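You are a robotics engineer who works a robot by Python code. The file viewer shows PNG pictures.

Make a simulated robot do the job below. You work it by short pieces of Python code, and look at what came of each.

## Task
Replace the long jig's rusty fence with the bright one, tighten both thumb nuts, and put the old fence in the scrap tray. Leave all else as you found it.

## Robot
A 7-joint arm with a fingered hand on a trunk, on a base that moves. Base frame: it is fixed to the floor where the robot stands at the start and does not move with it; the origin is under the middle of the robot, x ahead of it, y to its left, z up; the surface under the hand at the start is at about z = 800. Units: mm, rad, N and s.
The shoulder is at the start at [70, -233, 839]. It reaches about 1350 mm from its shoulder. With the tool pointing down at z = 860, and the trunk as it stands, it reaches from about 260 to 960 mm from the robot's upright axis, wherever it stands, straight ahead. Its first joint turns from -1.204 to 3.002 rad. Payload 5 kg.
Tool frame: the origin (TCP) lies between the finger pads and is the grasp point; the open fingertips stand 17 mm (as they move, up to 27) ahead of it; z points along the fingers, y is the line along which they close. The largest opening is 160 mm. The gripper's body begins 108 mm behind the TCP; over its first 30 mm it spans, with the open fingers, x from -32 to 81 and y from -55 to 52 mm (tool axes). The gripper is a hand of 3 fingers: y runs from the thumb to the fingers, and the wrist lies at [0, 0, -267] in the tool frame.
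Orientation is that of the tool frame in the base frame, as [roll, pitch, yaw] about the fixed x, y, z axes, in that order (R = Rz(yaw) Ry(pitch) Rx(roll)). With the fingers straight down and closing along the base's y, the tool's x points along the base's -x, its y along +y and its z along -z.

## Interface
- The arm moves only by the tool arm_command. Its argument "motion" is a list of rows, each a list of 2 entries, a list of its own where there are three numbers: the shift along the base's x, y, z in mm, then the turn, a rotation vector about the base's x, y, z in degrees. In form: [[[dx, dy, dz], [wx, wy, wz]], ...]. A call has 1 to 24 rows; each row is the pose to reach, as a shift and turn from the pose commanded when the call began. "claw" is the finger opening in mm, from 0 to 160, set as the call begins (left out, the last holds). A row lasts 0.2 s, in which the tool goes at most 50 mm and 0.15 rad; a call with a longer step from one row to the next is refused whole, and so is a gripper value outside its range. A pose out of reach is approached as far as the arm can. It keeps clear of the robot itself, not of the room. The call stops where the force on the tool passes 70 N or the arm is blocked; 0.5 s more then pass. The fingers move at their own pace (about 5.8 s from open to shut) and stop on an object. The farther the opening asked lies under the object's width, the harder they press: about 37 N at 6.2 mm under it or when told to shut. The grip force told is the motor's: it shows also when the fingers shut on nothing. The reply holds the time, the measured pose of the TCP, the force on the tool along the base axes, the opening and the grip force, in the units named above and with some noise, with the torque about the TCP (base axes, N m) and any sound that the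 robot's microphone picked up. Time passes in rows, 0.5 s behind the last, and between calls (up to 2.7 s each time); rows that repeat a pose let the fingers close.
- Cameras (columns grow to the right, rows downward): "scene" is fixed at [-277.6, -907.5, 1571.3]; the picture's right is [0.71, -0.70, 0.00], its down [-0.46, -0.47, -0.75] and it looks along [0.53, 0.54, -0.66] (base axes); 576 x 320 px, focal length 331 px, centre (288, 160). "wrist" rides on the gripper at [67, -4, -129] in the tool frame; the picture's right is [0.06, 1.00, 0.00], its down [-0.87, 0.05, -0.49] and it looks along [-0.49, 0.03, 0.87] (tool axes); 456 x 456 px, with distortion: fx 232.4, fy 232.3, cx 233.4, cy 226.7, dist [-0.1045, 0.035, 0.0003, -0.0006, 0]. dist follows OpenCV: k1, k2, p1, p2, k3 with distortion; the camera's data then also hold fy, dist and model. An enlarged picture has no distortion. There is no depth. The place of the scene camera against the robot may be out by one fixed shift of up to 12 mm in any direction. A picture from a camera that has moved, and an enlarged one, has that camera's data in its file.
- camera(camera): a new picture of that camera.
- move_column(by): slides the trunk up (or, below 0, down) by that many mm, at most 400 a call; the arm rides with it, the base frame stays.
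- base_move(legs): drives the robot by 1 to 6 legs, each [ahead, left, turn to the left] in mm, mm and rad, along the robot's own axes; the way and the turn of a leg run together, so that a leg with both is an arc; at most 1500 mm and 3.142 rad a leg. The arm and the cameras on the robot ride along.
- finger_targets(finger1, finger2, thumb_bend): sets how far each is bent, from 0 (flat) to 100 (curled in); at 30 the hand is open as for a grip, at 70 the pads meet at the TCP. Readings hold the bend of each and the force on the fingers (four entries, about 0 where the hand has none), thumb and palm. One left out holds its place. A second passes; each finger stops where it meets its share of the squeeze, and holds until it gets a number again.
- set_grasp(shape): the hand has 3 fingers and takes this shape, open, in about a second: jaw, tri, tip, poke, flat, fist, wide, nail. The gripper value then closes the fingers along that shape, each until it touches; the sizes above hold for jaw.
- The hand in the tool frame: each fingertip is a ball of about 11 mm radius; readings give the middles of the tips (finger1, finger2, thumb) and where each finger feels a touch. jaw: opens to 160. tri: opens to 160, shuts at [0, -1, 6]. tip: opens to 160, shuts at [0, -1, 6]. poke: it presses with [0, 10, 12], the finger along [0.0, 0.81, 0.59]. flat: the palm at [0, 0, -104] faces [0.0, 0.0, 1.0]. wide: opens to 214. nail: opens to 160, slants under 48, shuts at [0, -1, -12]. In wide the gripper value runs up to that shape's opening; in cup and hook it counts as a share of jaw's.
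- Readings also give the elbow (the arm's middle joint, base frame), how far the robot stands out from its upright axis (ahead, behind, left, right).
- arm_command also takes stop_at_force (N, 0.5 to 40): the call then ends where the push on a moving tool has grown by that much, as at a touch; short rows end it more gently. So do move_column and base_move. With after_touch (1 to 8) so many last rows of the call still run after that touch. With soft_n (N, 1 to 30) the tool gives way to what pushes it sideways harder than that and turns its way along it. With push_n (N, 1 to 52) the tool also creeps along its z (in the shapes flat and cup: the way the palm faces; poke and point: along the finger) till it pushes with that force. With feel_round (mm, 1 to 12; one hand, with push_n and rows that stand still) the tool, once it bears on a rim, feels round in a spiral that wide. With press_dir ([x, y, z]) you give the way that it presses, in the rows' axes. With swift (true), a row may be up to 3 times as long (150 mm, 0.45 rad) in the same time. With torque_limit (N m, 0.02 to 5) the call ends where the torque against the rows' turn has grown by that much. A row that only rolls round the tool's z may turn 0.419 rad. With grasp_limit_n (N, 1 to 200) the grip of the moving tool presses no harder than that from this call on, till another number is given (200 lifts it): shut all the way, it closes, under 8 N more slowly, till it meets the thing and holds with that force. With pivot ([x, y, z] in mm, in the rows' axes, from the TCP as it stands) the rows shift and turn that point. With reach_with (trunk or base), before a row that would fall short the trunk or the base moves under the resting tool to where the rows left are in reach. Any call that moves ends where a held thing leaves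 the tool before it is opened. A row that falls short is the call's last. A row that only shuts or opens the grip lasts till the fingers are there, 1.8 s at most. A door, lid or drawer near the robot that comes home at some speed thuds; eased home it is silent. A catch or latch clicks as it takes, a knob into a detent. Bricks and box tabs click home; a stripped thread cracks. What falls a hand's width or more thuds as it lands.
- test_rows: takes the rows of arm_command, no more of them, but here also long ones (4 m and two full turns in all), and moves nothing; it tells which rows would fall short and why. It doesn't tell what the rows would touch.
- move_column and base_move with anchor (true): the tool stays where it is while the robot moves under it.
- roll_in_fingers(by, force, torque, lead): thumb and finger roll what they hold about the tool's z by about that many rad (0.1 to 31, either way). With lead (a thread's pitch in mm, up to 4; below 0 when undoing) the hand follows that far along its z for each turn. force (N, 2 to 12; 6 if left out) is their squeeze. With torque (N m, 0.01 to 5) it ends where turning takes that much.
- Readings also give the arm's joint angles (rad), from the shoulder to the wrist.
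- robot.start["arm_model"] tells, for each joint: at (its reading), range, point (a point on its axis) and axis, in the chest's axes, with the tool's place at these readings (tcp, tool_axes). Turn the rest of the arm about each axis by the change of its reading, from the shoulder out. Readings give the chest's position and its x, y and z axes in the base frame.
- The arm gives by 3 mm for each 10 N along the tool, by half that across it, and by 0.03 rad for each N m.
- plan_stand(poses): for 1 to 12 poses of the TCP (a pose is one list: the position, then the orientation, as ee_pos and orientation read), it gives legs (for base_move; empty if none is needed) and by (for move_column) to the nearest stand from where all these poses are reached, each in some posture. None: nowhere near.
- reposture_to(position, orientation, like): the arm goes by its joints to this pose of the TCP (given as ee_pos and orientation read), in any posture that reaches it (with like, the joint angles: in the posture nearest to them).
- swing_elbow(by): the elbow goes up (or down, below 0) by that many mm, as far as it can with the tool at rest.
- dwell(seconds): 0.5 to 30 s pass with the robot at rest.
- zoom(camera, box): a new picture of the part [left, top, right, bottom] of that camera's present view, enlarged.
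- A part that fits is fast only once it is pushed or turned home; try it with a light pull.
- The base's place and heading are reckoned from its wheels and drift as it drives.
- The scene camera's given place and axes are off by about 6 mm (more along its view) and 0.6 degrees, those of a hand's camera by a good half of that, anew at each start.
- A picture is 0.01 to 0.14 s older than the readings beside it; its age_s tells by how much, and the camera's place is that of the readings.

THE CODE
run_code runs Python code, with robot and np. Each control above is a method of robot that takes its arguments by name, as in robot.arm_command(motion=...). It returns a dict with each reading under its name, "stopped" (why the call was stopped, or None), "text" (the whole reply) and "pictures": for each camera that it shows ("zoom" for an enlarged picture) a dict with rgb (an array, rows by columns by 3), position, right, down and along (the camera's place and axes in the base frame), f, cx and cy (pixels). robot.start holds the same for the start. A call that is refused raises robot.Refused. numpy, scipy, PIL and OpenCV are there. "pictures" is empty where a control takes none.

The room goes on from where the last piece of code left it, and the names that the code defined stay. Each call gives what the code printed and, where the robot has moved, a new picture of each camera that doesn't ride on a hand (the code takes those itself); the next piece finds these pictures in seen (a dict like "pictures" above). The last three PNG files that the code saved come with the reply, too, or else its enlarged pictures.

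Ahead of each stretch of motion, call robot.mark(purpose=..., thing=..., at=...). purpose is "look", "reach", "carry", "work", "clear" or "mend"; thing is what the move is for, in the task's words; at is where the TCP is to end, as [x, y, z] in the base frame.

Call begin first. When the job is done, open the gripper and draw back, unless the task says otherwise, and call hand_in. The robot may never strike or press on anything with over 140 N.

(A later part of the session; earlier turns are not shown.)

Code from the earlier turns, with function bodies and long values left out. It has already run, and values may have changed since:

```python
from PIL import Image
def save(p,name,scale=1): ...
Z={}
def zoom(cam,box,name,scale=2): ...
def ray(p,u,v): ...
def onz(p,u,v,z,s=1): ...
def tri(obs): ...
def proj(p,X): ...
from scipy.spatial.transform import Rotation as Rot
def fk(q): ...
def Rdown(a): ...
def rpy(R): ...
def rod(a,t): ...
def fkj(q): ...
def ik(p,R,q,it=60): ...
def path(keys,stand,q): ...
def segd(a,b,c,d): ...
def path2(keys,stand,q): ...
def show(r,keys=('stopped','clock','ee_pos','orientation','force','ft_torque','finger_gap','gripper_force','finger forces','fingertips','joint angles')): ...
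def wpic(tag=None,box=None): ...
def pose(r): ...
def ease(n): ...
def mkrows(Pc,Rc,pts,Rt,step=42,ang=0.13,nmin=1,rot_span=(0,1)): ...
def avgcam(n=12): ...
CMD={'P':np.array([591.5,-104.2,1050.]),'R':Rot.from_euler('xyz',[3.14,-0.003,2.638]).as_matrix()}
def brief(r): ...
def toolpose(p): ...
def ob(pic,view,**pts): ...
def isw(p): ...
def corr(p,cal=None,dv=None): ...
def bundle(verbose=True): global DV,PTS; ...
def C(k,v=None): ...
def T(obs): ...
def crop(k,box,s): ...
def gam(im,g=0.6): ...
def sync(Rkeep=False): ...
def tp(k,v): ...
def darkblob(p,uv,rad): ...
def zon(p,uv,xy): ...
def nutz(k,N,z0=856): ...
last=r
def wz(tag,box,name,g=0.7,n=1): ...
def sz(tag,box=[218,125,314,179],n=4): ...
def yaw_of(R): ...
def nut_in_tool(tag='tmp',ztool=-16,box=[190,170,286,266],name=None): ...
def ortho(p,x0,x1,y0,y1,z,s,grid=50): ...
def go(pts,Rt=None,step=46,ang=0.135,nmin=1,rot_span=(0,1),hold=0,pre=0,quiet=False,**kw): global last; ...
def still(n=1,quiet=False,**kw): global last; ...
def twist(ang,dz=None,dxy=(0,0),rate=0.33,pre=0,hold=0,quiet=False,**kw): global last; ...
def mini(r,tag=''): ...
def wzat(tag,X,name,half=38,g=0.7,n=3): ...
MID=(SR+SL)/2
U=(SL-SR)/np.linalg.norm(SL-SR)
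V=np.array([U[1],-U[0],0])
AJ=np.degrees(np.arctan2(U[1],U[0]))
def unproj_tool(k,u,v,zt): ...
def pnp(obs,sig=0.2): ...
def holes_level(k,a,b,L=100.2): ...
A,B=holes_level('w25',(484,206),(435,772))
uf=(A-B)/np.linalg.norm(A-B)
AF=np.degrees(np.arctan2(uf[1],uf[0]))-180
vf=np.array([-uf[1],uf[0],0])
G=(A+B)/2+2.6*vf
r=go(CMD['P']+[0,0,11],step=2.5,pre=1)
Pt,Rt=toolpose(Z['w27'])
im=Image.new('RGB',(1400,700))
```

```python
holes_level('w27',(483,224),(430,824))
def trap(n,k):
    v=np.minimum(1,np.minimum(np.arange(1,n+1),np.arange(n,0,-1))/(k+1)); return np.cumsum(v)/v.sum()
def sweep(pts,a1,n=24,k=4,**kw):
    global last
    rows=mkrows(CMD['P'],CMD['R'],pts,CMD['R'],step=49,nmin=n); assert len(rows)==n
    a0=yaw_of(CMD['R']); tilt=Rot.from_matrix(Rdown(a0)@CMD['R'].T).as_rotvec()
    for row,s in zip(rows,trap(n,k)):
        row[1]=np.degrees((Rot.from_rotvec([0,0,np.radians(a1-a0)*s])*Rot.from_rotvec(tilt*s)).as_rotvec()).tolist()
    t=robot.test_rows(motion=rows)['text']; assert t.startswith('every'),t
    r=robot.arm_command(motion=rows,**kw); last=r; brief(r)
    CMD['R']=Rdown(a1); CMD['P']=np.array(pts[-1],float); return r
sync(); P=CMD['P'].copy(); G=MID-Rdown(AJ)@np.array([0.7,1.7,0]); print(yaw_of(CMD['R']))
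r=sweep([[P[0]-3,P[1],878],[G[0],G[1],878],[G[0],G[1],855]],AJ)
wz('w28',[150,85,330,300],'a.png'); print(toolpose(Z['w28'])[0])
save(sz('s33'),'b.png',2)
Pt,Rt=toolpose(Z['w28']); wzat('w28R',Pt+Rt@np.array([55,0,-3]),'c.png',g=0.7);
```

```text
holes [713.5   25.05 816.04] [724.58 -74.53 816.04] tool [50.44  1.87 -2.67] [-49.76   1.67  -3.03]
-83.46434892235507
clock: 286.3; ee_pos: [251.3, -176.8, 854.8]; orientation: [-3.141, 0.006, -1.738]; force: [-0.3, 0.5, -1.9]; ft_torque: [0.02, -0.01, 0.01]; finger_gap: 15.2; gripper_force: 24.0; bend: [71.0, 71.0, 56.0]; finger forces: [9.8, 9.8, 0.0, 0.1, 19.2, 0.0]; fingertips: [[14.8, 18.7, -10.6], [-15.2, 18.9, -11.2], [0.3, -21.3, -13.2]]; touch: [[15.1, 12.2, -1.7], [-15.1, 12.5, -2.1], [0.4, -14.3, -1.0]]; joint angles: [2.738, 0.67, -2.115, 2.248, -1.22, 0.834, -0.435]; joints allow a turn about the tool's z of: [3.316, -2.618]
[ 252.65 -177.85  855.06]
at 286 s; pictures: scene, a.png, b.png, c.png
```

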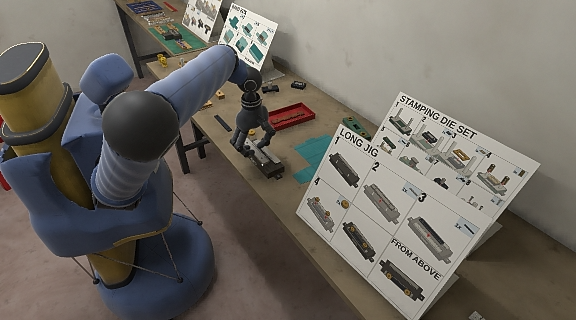

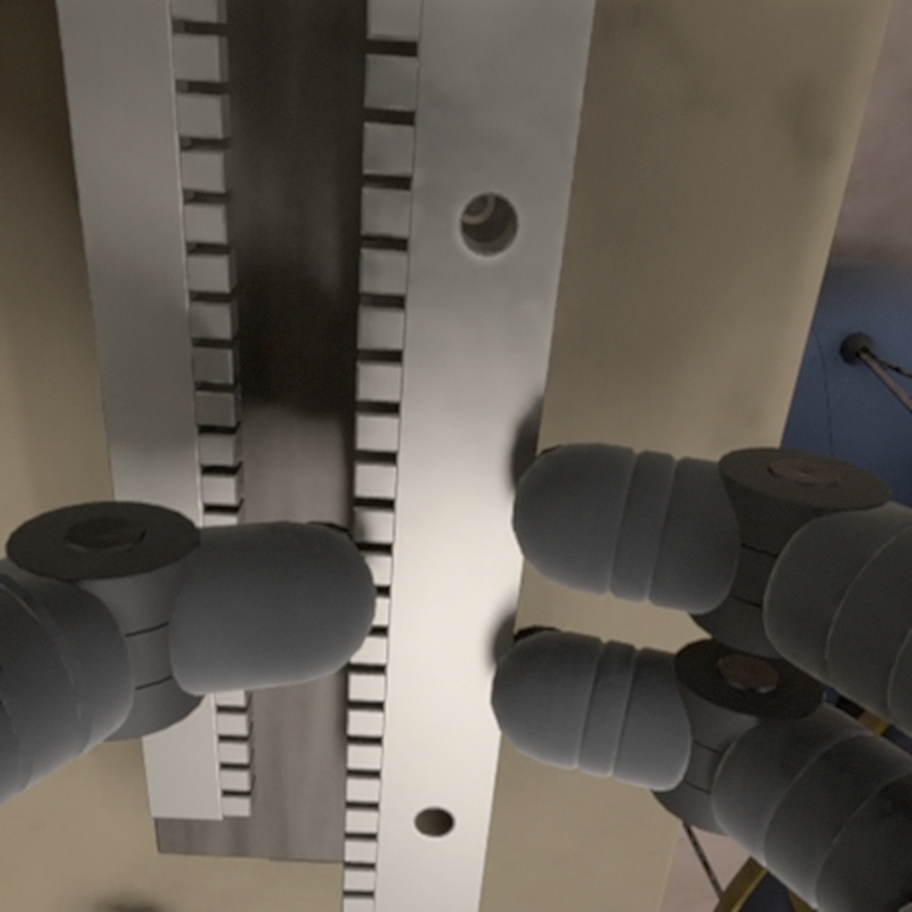

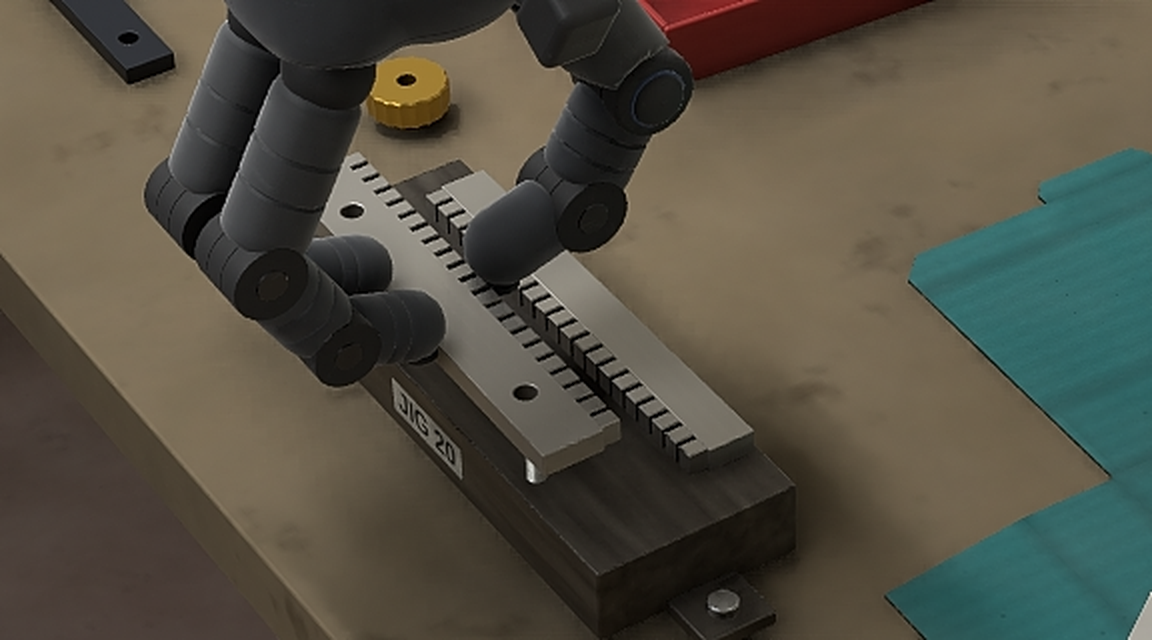

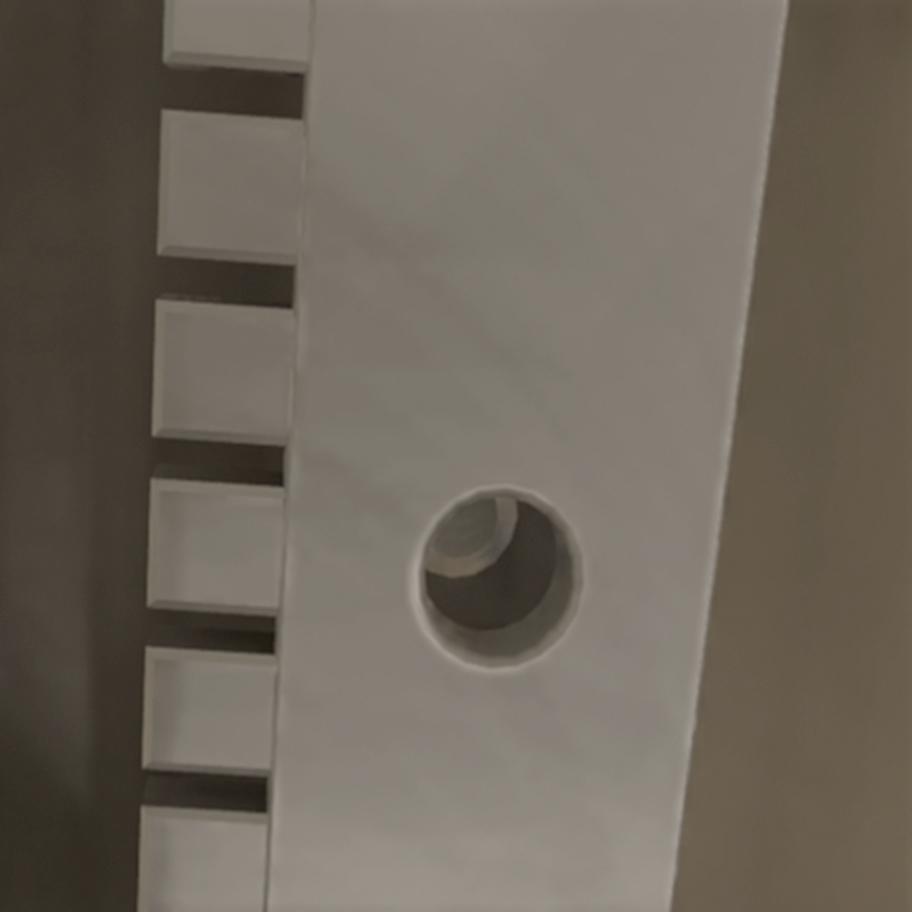

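```python
Pt,Rt,dv=pnp([('w28R',PTS['sR'],457,516),('w28',PTS['cLb'],150,816),('w28',PTS['cLf'],222,818),('w28',PTS['jLb'],158,852)])
HH=[]
for (k,a),b,S in [(('w28R',(497,578)),(525,392),PTS['sR']),(('w28',(434,822)),(352,211),PTS['sL'])]:
    X,e=tri([(corr(Z[k],dv=dv),*a,2),(C('s33'),*b,2)]); X=onz(corr(Z[k],dv=dv),*a,X[2],2); HH.append(X)
    print(X,Rt.T@(X-Pt),np.round(e,2),'off U,V',(X-S)@U,(X-S)@V)
print(np.linalg.norm(HH[0]-HH[1]))
Xb=onz(corr(Z['w28R'],dv=dv),487,550,HH[0][2]-7.6,2); print('bottom',(Xb-PTS['sR'])@U,(Xb-PTS['sR'])@V)
```

```text
pnp [ 252.77 -176.68  855.65] [ 0.31 -0.19 -0.25] dv [0.12 1.17 0.58 0.33 0.06 2.  ] res 0.8
[ 242.06 -226.07  857.7 ] [50.46  2.47 -2.35] [0.18 0.18] off U,V 1.1523534606445363 -1.4298609217694025
[ 258.58 -126.84  857.99] [-50.13   2.41  -2.06] [0.05 0.05] off U,V 1.4054517415464545 -0.9695294188852008
100.59021620402264
bottom 0.9175686958619332 -1.354777463851355
at 286 s; pictures: none, as the robot has not moved
```

```python
CMD['P']=Pt.copy(); CMD['R']=Rt.copy()
r=go(Pt-1.1*U+1.15*V+[0,0,-3.3],Rot.from_rotvec([0,0,0.0046]).as_matrix()@Rt,step=2.5,quiet=True); mini(r)
wz('w29',[150,85,330,300],'a.png'); print(toolpose(Z['w29'])[0])
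save(sz('s34'),'b.png',2)
Pt,Rt=toolpose(Z['w29']); wzat('w29R',Pt+Rt@np.array([55,0,-3]),'c.png',g=0.7);
```

```text
287.1 [253.5, -179.1, 851.0] [3.141, 0.006, -1.727] F [0.3, 1.0, -2.2] T [0.0, -0.03, -0.01] gap 15.2 g 24.2 j -1.22 -0.445 None []
[ 253.39 -179.61  853.09]
at 287 s; pictures: scene, a.png, b.png, c.png
```

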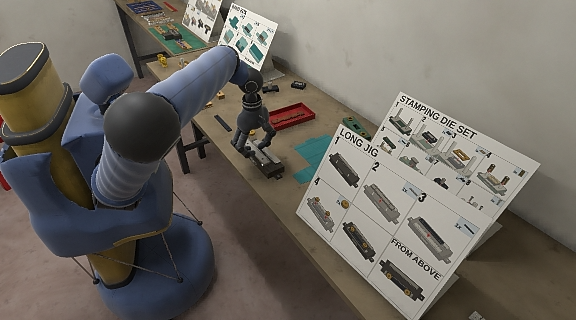

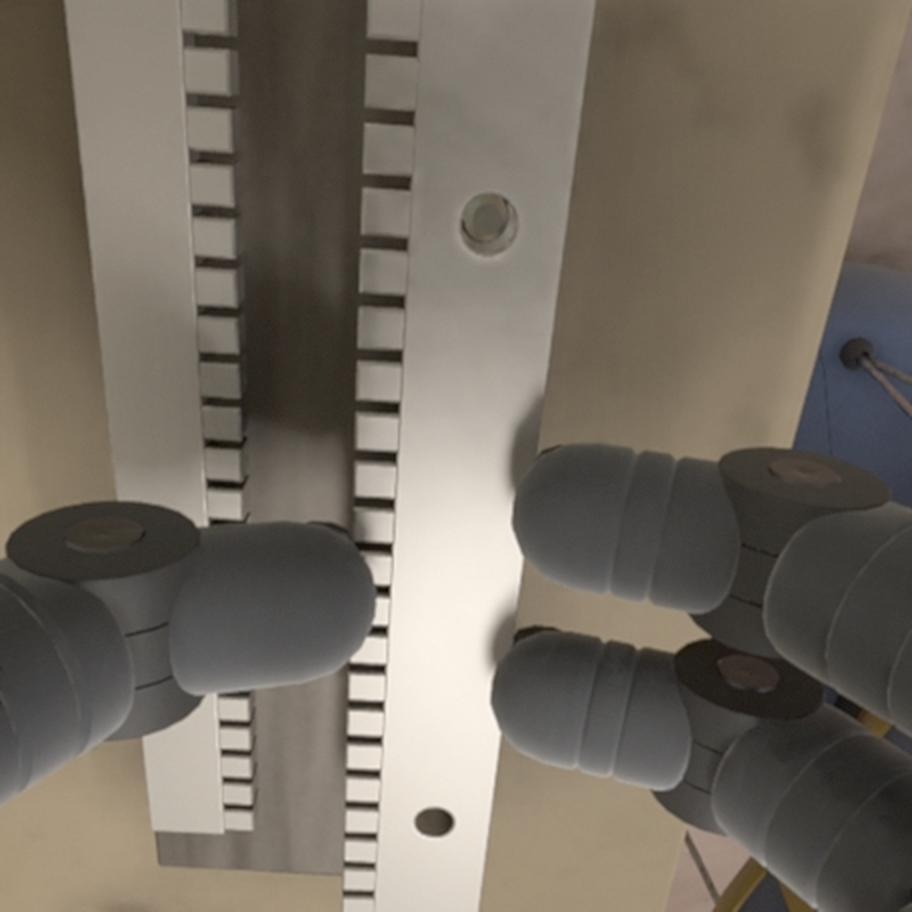

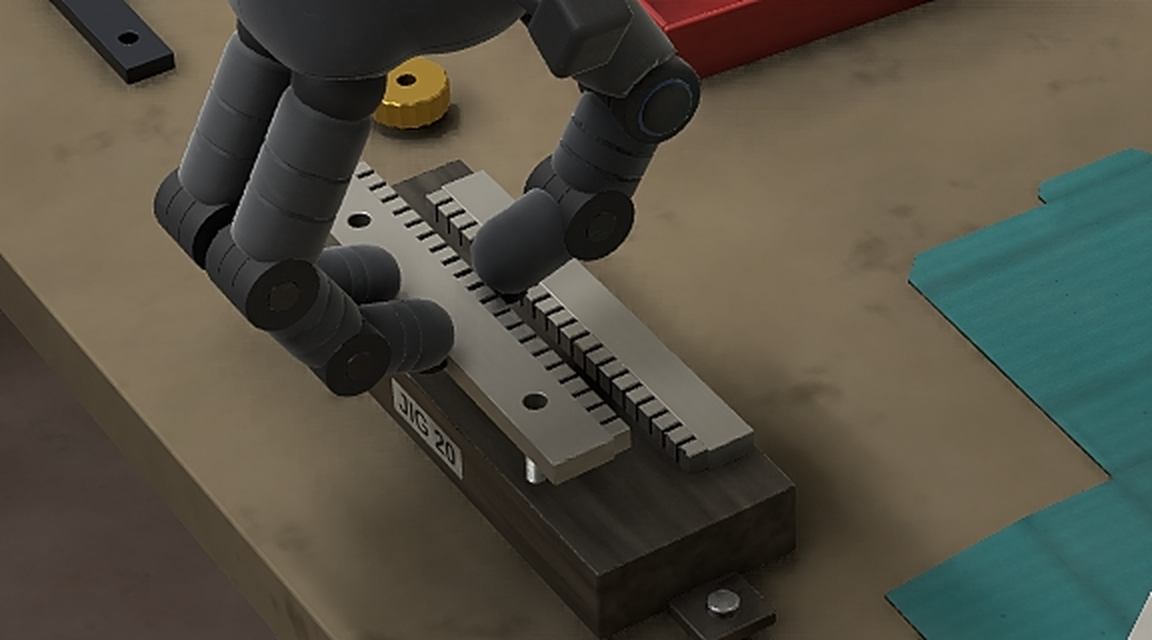

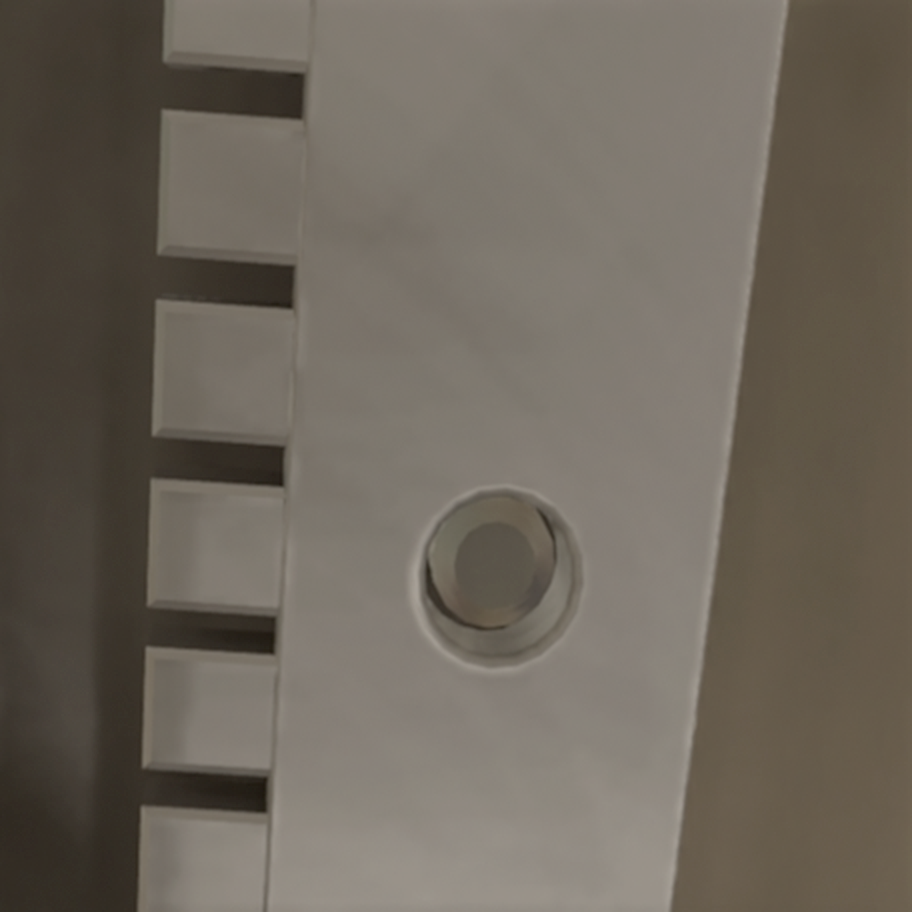

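```python
Pt,Rt,dv=pnp([('w29R',PTS['sR'],494,565),('w29',PTS['cLb'],151,830),('w29',PTS['cLf'],224,834),('w29',PTS['jLb'],159,866)])
off=[]
for t,S in [([50.46,2.47,-2.35],PTS['sR']),([-49.9,2.41,-2.06],PTS['sL'])]:
    X=Pt+Rt@np.array(t); print(X,'off U,V',(X-S)@U,(X-S)@V); off.append(X-S)
o=np.mean(off,axis=0); o[2]=0
CMD['P']=Pt.copy(); CMD['R']=Rt.copy()
if max(np.linalg.norm((x-o)[:2]) for x in off)<0.5:
    Q=Pt-0.8*o
    r=go([Q+[0,0,-1.5],[Q[0],Q[1],828.0]],step=2.2,stop_at_force=5)
wz('w30',[150,85,330,300],'a.png'); print(toolpose(Z['w30'])[0])
save(sz('s35'),'b.png',2)
```

```text
pnp [ 253.97 -178.71  852.53] [ 0.47 -0.12  0.18] dv [ 0.58  0.9  -0.56 -0.36  0.11 -0.84] res 0.8
[ 243.63 -228.18  854.45] off U,V -0.6857346327176842 0.46146746255800825
[ 259.38 -129.06  855.02] off U,V -0.654440921234525 0.1715687489708669
clock: 290.7; ee_pos: [254.0, -178.9, 830.9]; orientation: [3.141, 0.005, -1.729]; force: [-2.2, 0.3, -2.2]; ft_torque: [-0.03, 0.01, -0.03]; finger_gap: 15.1; gripper_force: 23.6; bend: [71.0, 71.0, 56.0]; finger forces: [11.9, 9.6, 0.1, 0.0, 18.9, 0.0]; fingertips: [[14.8, 18.7, -10.6], [-15.2, 18.9, -11.2], [0.3, -21.3, -13.2]]; touch: [[15.3, 12.8, -2.5], [-15.0, 11.9, -1.0], [0.4, -12.9, -0.8]]; joint angles: [2.702, 0.679, -2.112, 2.272, -1.204, 0.789, -0.415]; joints allow a turn about the tool's z of: [3.316, -2.618]; stopped in row 15: the force on the tool changed by as much as was asked; the commanded pose now lies on the row's line, as far along as the tool got
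[ 253.72 -179.33  831.07]
at 291 s; pictures: scene, a.png, b.png
```

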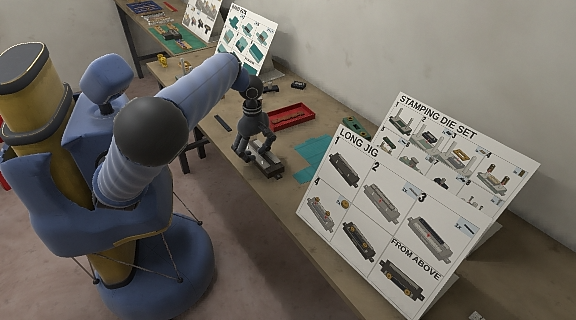

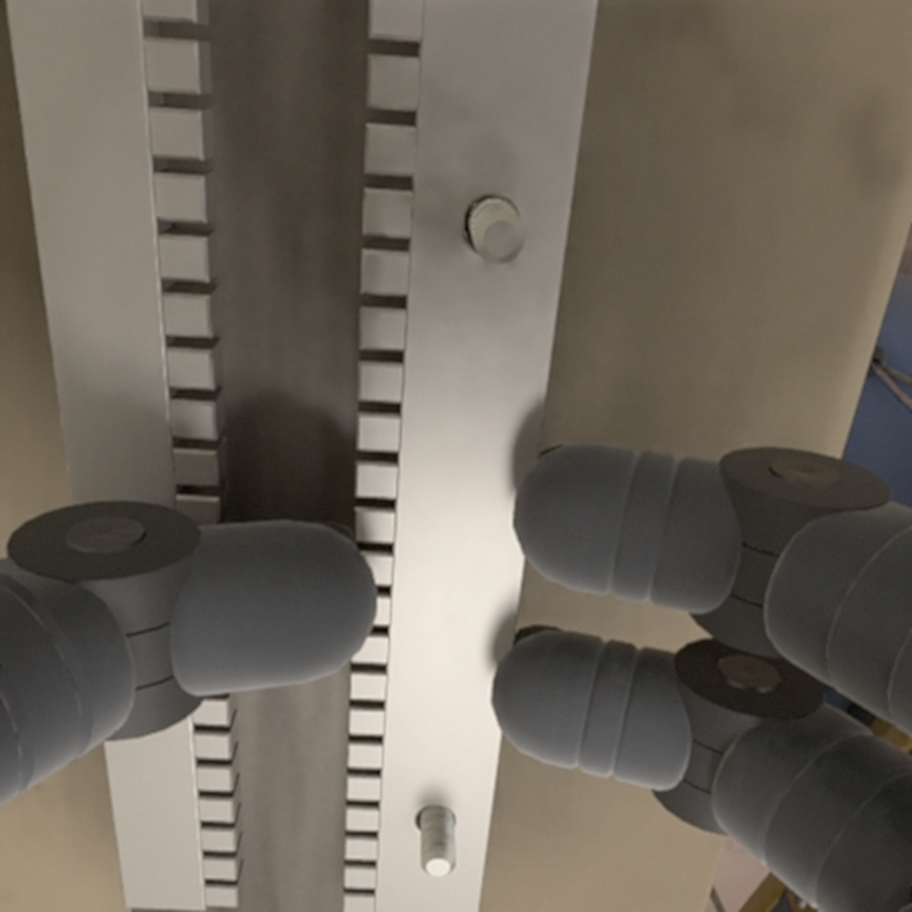

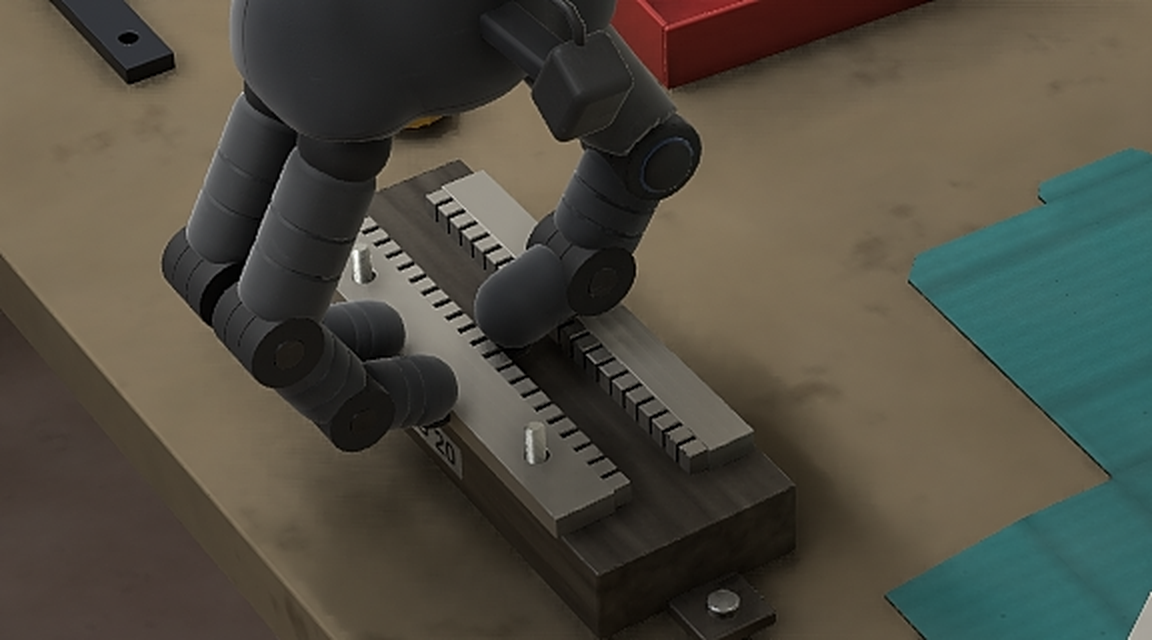

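```python
A,B=holes_level('w15',(460,186),(412,811)); ub=(B-A)/np.linalg.norm(B-A); AB=np.degrees(np.arctan2(ub[1],ub[0])); G=(A+B)/2+Rdown(AB)@np.array([0,1.2,0]); print(AB,G)
robot.mark(purpose='clear',thing='bright fence',at=[254,-178,870])
r=go(CMD['P']+[-0.5,0,1.0],pre=2,claw=23,quiet=True); mini(r)
wz('w31',[150,85,330,300],'c.png')
robot.mark(purpose='reach',thing='clamp bar of the long jig',at=[float(G[0]),float(G[1]),803])
P=CMD['P'].copy()
r=go([[P[0],P[1],870],[G[0]-2,G[1]-10,862],[G[0],G[1],814]],Rdown(AB),step=38,quiet=True); mini(r)
wz('w32',[150,85,330,300],'a.png'); print(toolpose(Z['w32'])[0])
save(sz('s36'),'b.png',2)
```

```text
holes [302.33  54.5  805.57] [318.94 153.32 805.57] tool [50.32 -1.05 -1.05] [-49.89  -1.23  -0.99]
80.45933384417651 [309.46 104.11 805.57]
 292.2 [252.6, -178.5, 831.6] [-3.139, 0.009, -1.727] F [0.4, -0.2, 0.6] T [-0.02, 0.0, 0.01] gap 22.5 g 0.1 j -1.206 -0.419 None []
 294.9 [307.4, 105.4, 814.0] [-3.141, -0.007, -1.739] F [-0.7, -0.2, -0.7] T [-0.03, 0.02, 0.01] gap 23.4 g 0.1 j -0.962 0.223 None []
[309.04 105.12 813.76]
at 295 s; pictures: scene, c.png, a.png, b.png
```

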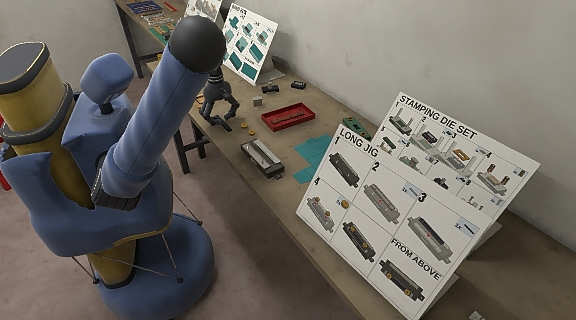

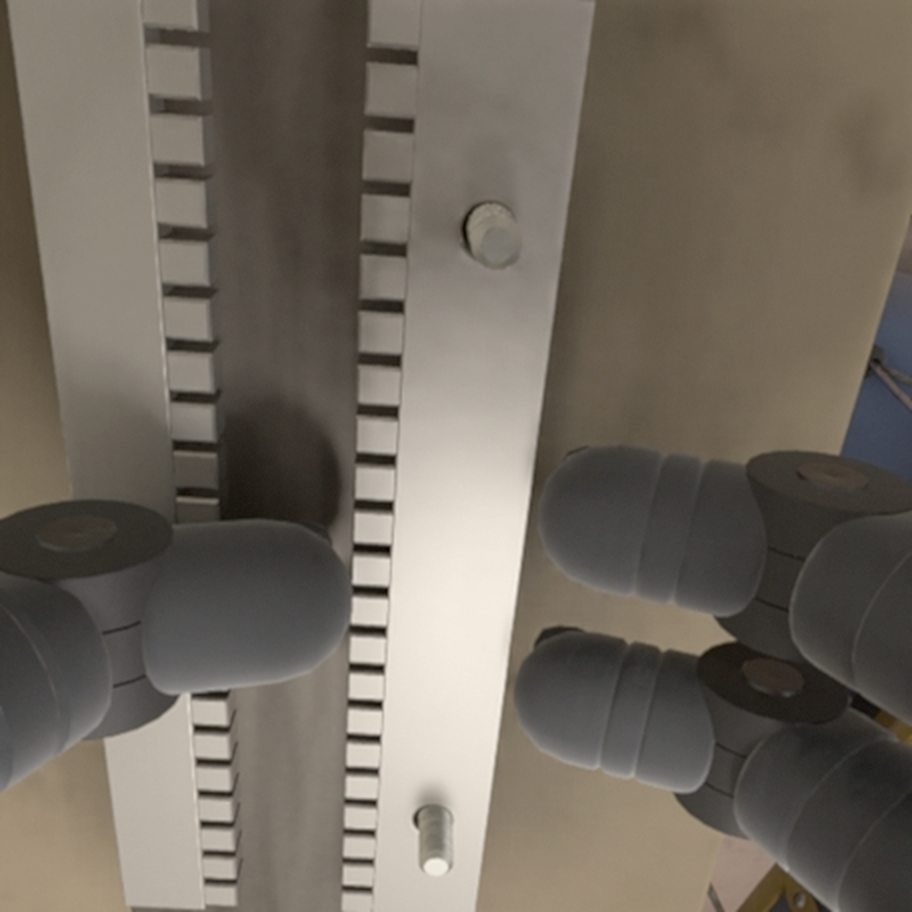

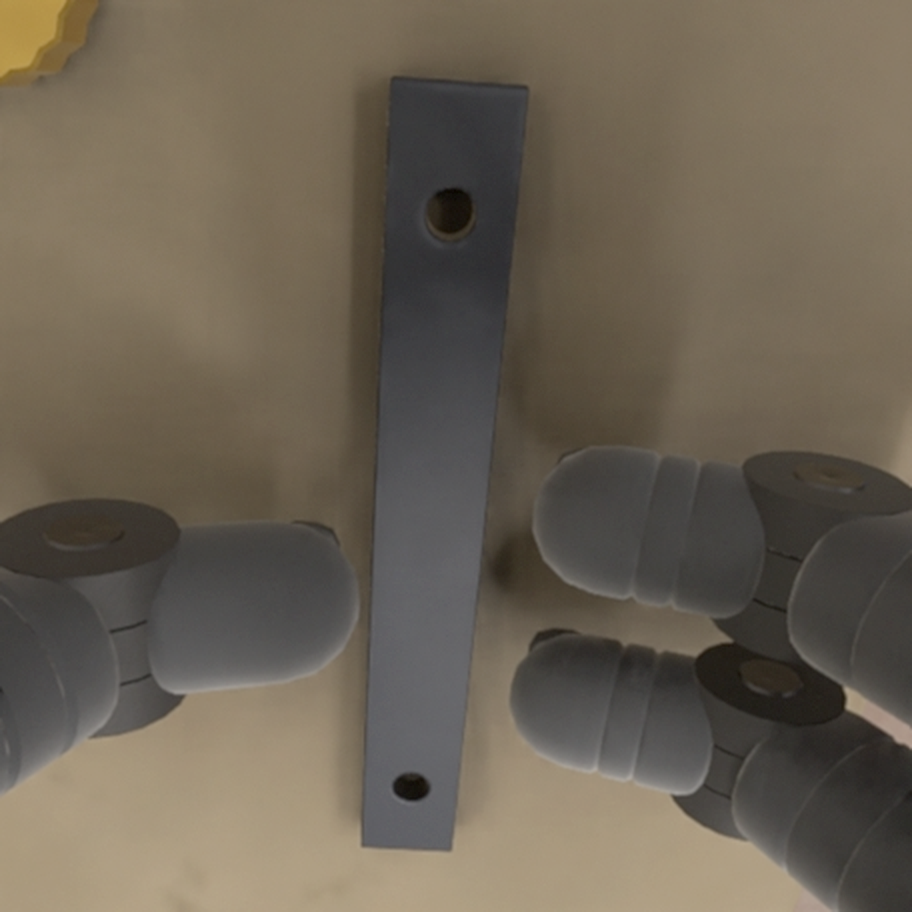

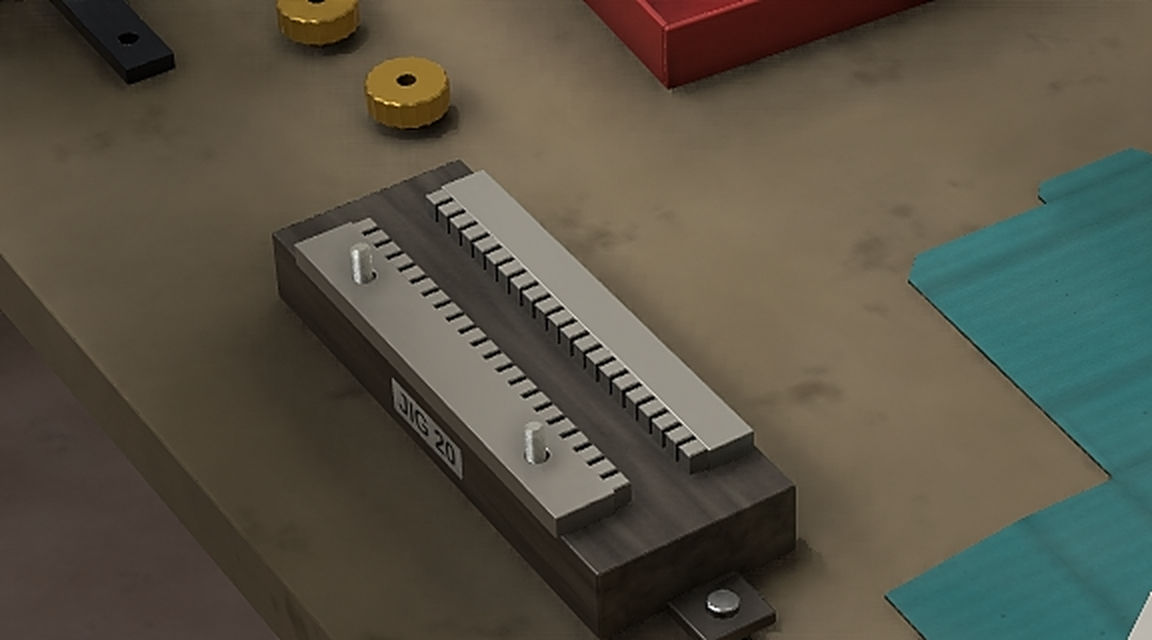

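```python
A,B=holes_level('w32',(451,214),(411,787)); ub=(B-A)/np.linalg.norm(B-A); AB=np.degrees(np.arctan2(ub[1],ub[0])); G=(A+B)/2+Rdown(AB)@np.array([0,1.2,0]); print(AB,G)
Pt,Rt=toolpose(Z['w32']); CMD['P']=Pt.copy(); CMD['R']=Rt.copy()
r=go([G[0],G[1],G[2]-4.3],Rdown(AB),step=4,claw=19,quiet=True); mini(r)
r=still(9,claw=0,grasp_limit_n=18)
if r['gripper_force']>11:
    robot.mark(purpose='carry',thing='clamp bar of the long jig',at=[250.5,-177.5,837])
    r=go(CMD['P']+[0,0,11],step=2.5,pre=0 if r['gripper_force']>16 else 1)
wz('w33',[150,85,330,300],'a.png'); print(toolpose(Z['w33'])[0])
save(sz('s37',[180,92,276,146]),'b.png',2)
```

```text
holes [302.55  55.35 806.21] [319.17 154.16 806.21] tool [50.1  -1.89  7.97] [-50.1   -1.82   7.13]
80.45435478754656 [309.68 104.95 806.21]
 296.1 [310.0, 105.5, 801.8] [-3.14, 0.004, -1.739] F [0.4, 0.5, 0.2] T [0.0, 0.02, -0.02] gap 18.2 g 0.1 j -0.953 0.232 None []
clock: 298.5; ee_pos: [309.6, 104.7, 802.7]; orientation: [-3.14, 0.004, -1.739]; force: [0.7, -0.2, 3.0]; mean force: [0.82, -0.09, 1.66]; ft_torque: [-0.04, 0.01, 0.01]; finger_gap: 9.7; gripper_force: 18.0; bend: [72.0, 72.0, 58.0]; finger forces: [7.1, 7.1, 0.0, 0.1, 15.0, 0.0]; fingertips: [[14.4, 15.3, -12.5], [-15.3, 15.4, -11.5], [0.6, -18.1, -13.1]]; touch: [[14.7, 7.8, -1.7], [-16.2, 8.0, -1.3], [1.4, -10.1, -1.8]]; joint angles: [2.538, 0.253, -1.765, 2.241, -0.955, 0.75, 0.23]; joints allow a turn about the tool's z of: [2.793, -3.316]
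clock: 299.9; ee_pos: [310.0, 106.0, 812.0]; orientation: [-3.14, 0.004, -1.739]; force: [-0.2, -0.3, -1.9]; ft_torque: [0.03, -0.02, 0.05]; finger_gap: 8.5; gripper_force: 18.2; bend: [72.0, 72.0, 58.0]; finger forces: [7.1, 7.1, 0.0, 0.0, 14.1, 0.1]; fingertips: [[14.8, 15.0, -11.2], [-15.0, 15.1, -10.5], [0.3, -17.1, -12.1]]; touch: [[14.9, 8.5, -1.7], [-14.8, 8.2, -1.6], [-0.4, -9.7, -0.6]]; joint angles: [2.548, 0.258, -1.758, 2.229, -0.963, 0.77, 0.22]; joints allow a turn about the tool's z of: [2.793, -3.316]
[310.05 104.8  812.12]
at 300 s; pictures: scene, a.png, b.png
```

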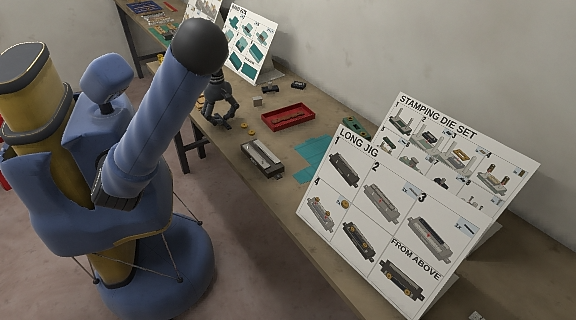

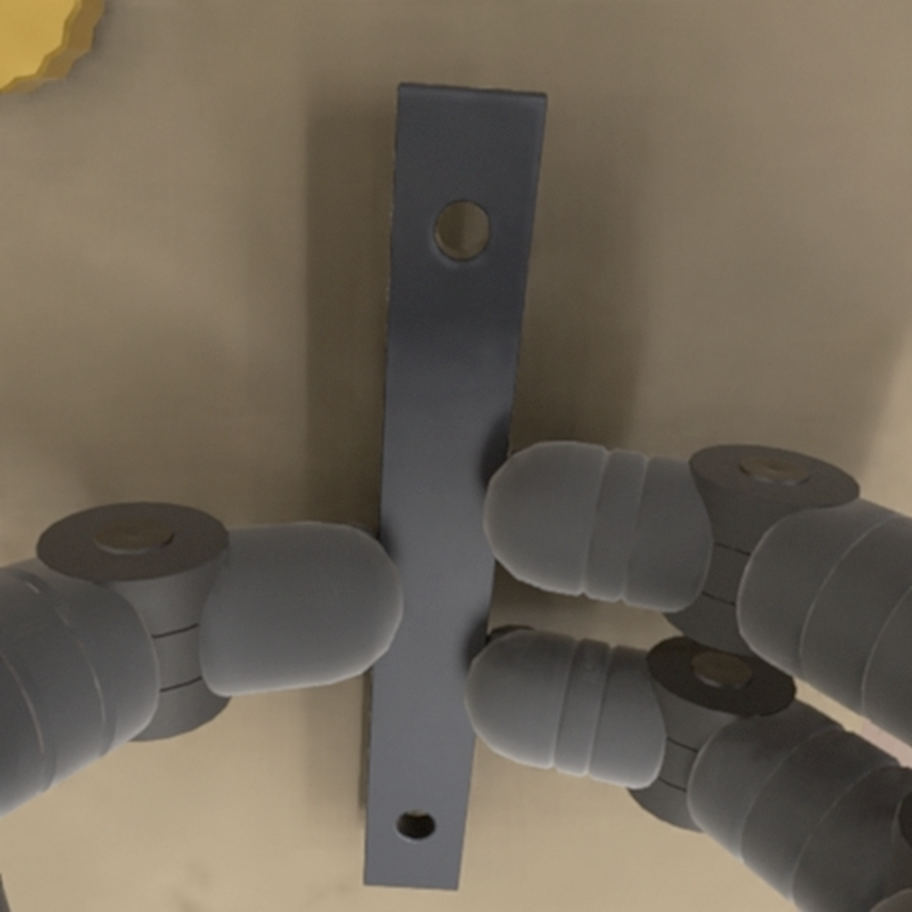

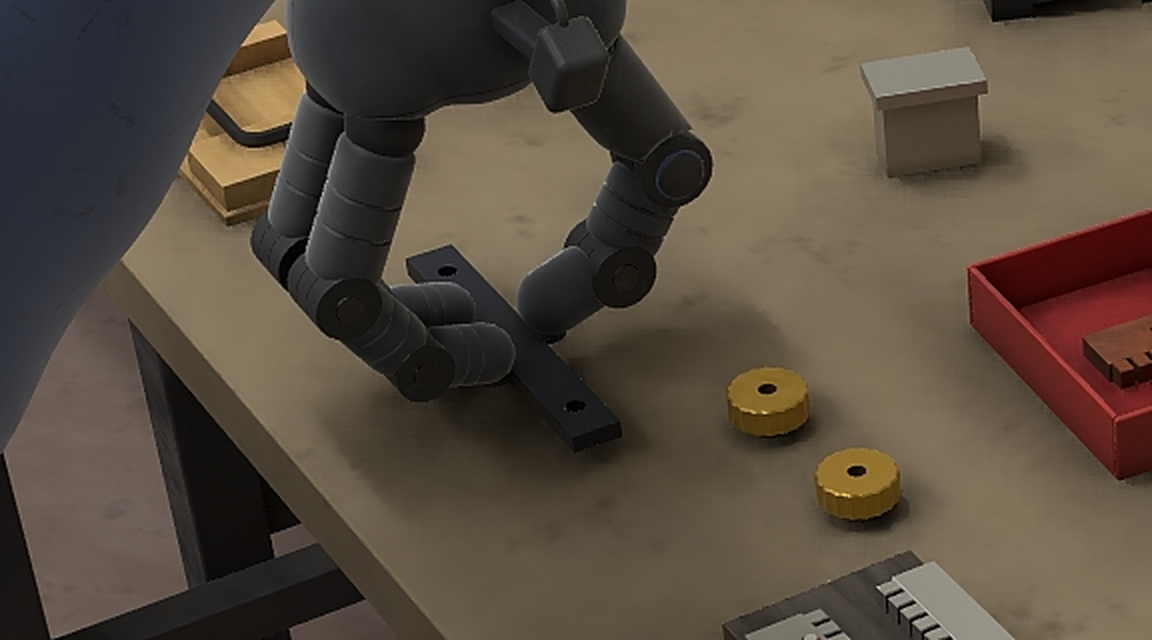

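```python
A,B=holes_level('w33',(462,232),(416,825)); Pt,Rt=toolpose(Z['w33']); hc=Rt.T@((A+B)/2-Pt); hc[2]=0
sync(); P=CMD['P'].copy(); G=(PTS['sR']+PTS['sL'])/2-Rdown(AJ)@hc
r=go([[P[0],P[1],874],[G[0]+2,G[1]+10,874],[G[0],G[1],854.5]],Rdown(AJ),step=34,quiet=True); mini(r)
wz('w34',[150,85,330,300],'a.png'); print(toolpose(Z['w34'])[0])
save(sz('s38'),'b.png',2)
Pt,Rt=toolpose(Z['w34']); wzat('w34R',Pt+Rt@np.array([55,0,-3]),'c.png',g=0.6);
```

```text
holes [302.54  56.02 814.63] [319.27 154.82 814.63] tool [49.34 -0.7  -2.75] [-50.86  -0.78  -2.25]
 303.1 [249.0, -178.6, 855.1] [-3.141, 0.005, -1.726] F [0.0, -0.5, -1.3] T [0.02, -0.02, 0.03] gap 8.0 g 18.6 j -1.237 -0.449 None []
[ 250.04 -179.13  854.52]
at 303 s; pictures: scene, a.png, b.png, c.png
```

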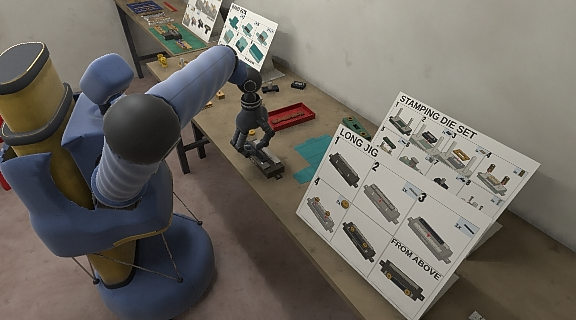

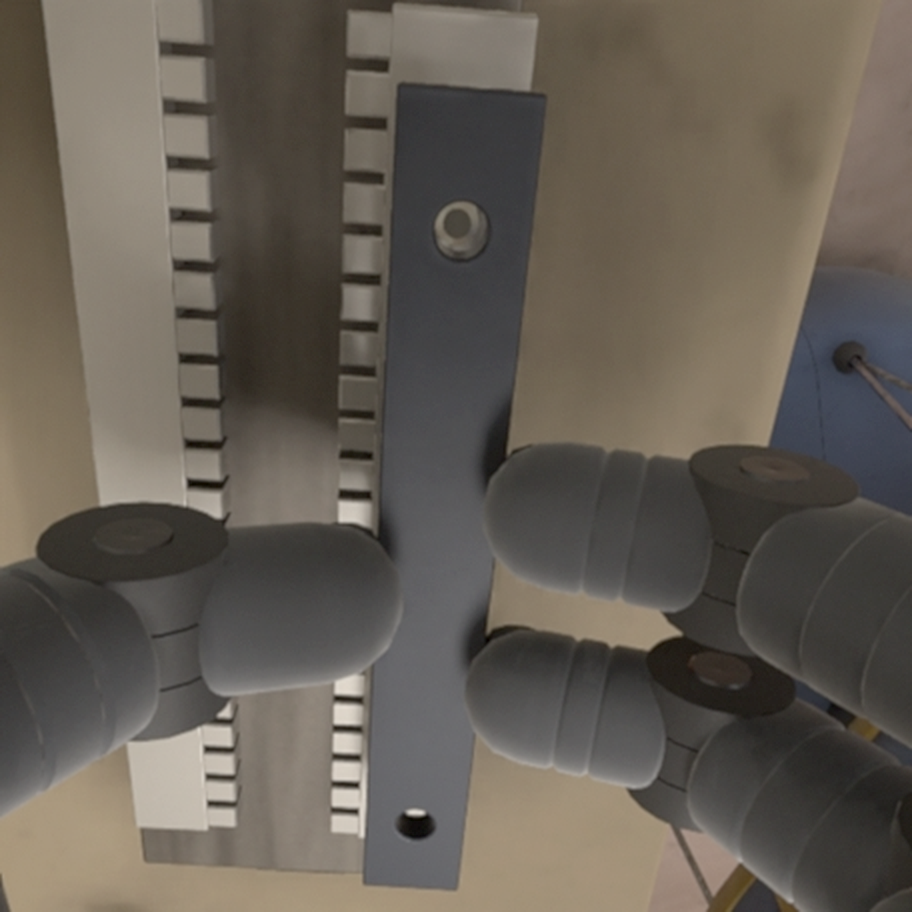

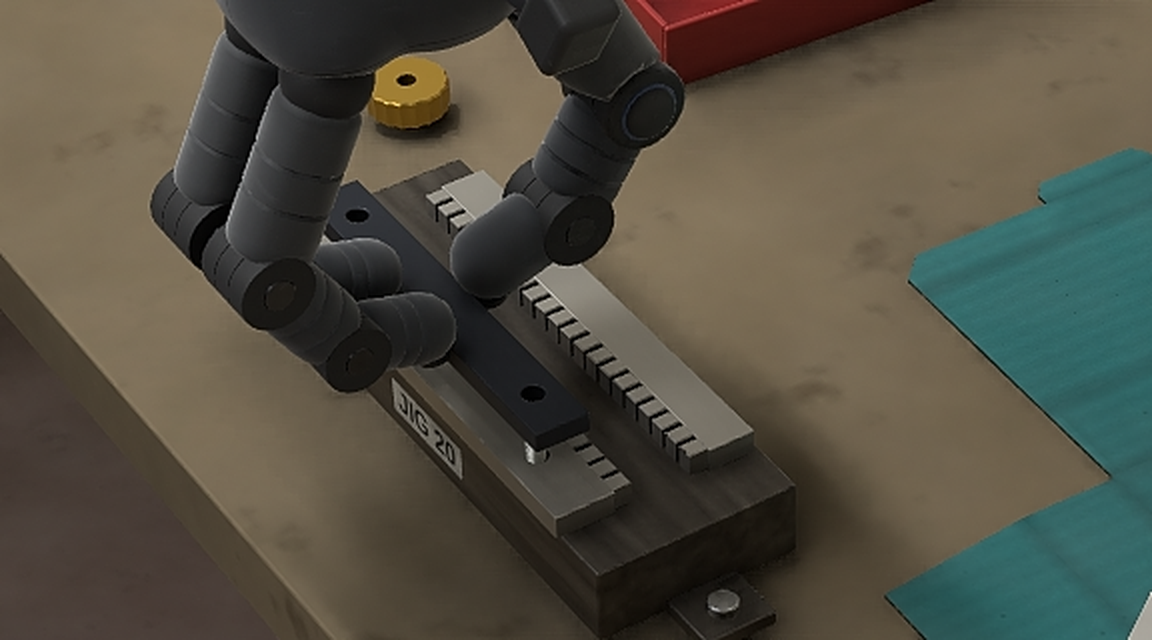

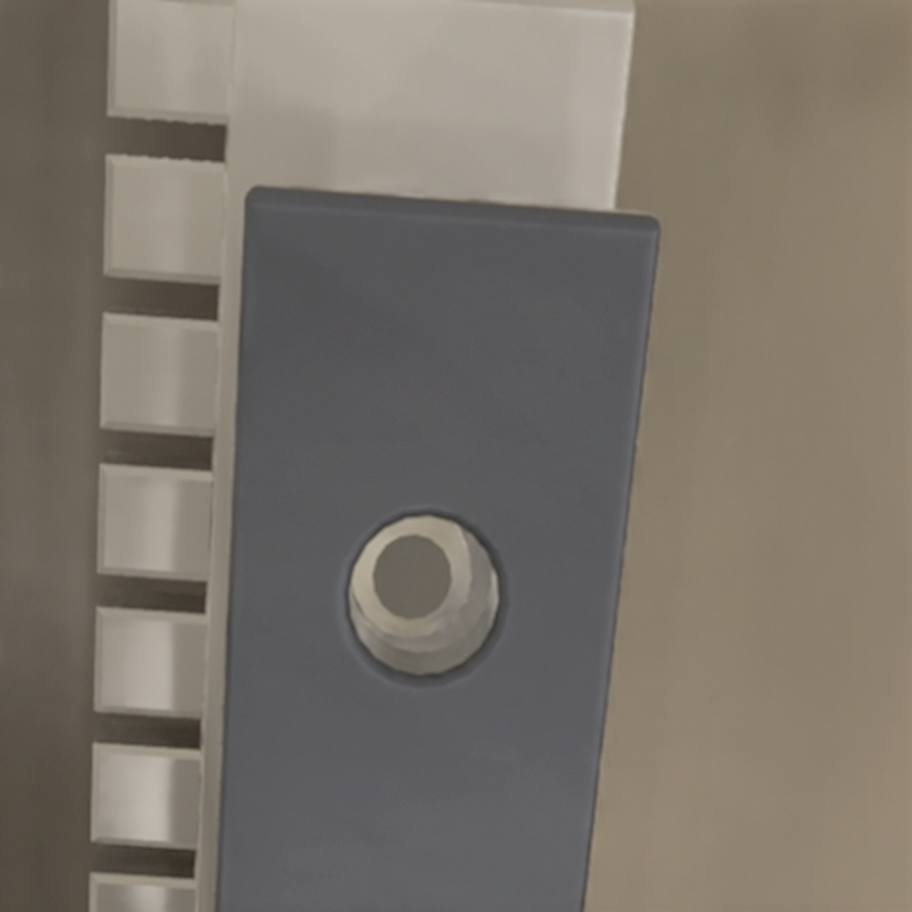

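```python
Pt,Rt,dv=pnp([('w34R',PTS['sR'],412,576),('w34',PTS['cLb'],135,827),('w34',PTS['cLf'],208,830),('w34',PTS['jLb'],143,862)])
off=[]
for (k,a),b,S in [(('w34R',(424,598)),(533,393),PTS['sR']),(('w34',(416,824)),(357,215),PTS['sL'])]:
    X,e=tri([(corr(Z[k],dv=dv),*a,2),(C('s38'),*b,2)]); X=onz(corr(Z[k],dv=dv),*a,X[2],2); off.append(X-S)
    print(X,Rt.T@(X-Pt),np.round(e,2),'off U,V',(X-S)@U,(X-S)@V)
o=np.mean(off,axis=0); o[2]=0
CMD['P']=Pt.copy(); CMD['R']=Rt.copy()
if max(np.linalg.norm((x-o)[:2]) for x in off)<0.5 and np.linalg.norm(o)<1.5:
    Q=Pt-0.8*o
    r=go([Q+[0,0,-3],[Q[0],Q[1],834.0]],step=2.4,stop_at_force=5)
wz('w35',[150,85,330,300],'a.png'); print(toolpose(Z['w35'])[0])
save(sz('s39'),'b.png',2)
```

```text
pnp [ 249.93 -179.05  854.91] [ 0.11 -0.11  0.24] dv [-0.11  0.08  0.39  0.4   0.02  1.43] res 1.6
[ 243.08 -228.1   857.99] [49.51 -0.84 -3.2 ] [0.08 0.08] off U,V -0.6870615603999715 -0.10243067667308633
[ 258.51 -129.69  857.85] [-50.1   -0.82  -2.83] [0.21 0.21] off U,V -1.4165608603948008 -0.5845609144519567
clock: 305.8; ee_pos: [249.9, -177.9, 837.9]; orientation: [-3.141, 0.003, -1.728]; force: [-0.2, 0.3, -1.6]; ft_torque: [-0.06, -0.02, -0.01]; finger_gap: 7.9; gripper_force: 18.1; bend: [72.0, 72.0, 59.0]; finger forces: [7.5, 7.5, 0.1, 0.1, 14.2, 0.1]; fingertips: [[14.8, 15.0, -11.2], [-15.0, 15.1, -10.5], [0.2, -16.7, -11.6]]; touch: [[15.1, 8.5, -1.9], [-14.7, 8.3, -2.4], [0.7, -10.4, -0.7]]; joint angles: [2.714, 0.679, -2.112, 2.272, -1.211, 0.799, -0.421]; joints allow a turn about the tool's z of: [3.316, -2.618]; stopped in row 11: the force on the tool changed by as much as was asked; the commanded pose now lies on the row's line, as far along as the tool got
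[ 250.65 -178.38  836.18]
at 306 s; pictures: scene, a.png, b.png
```

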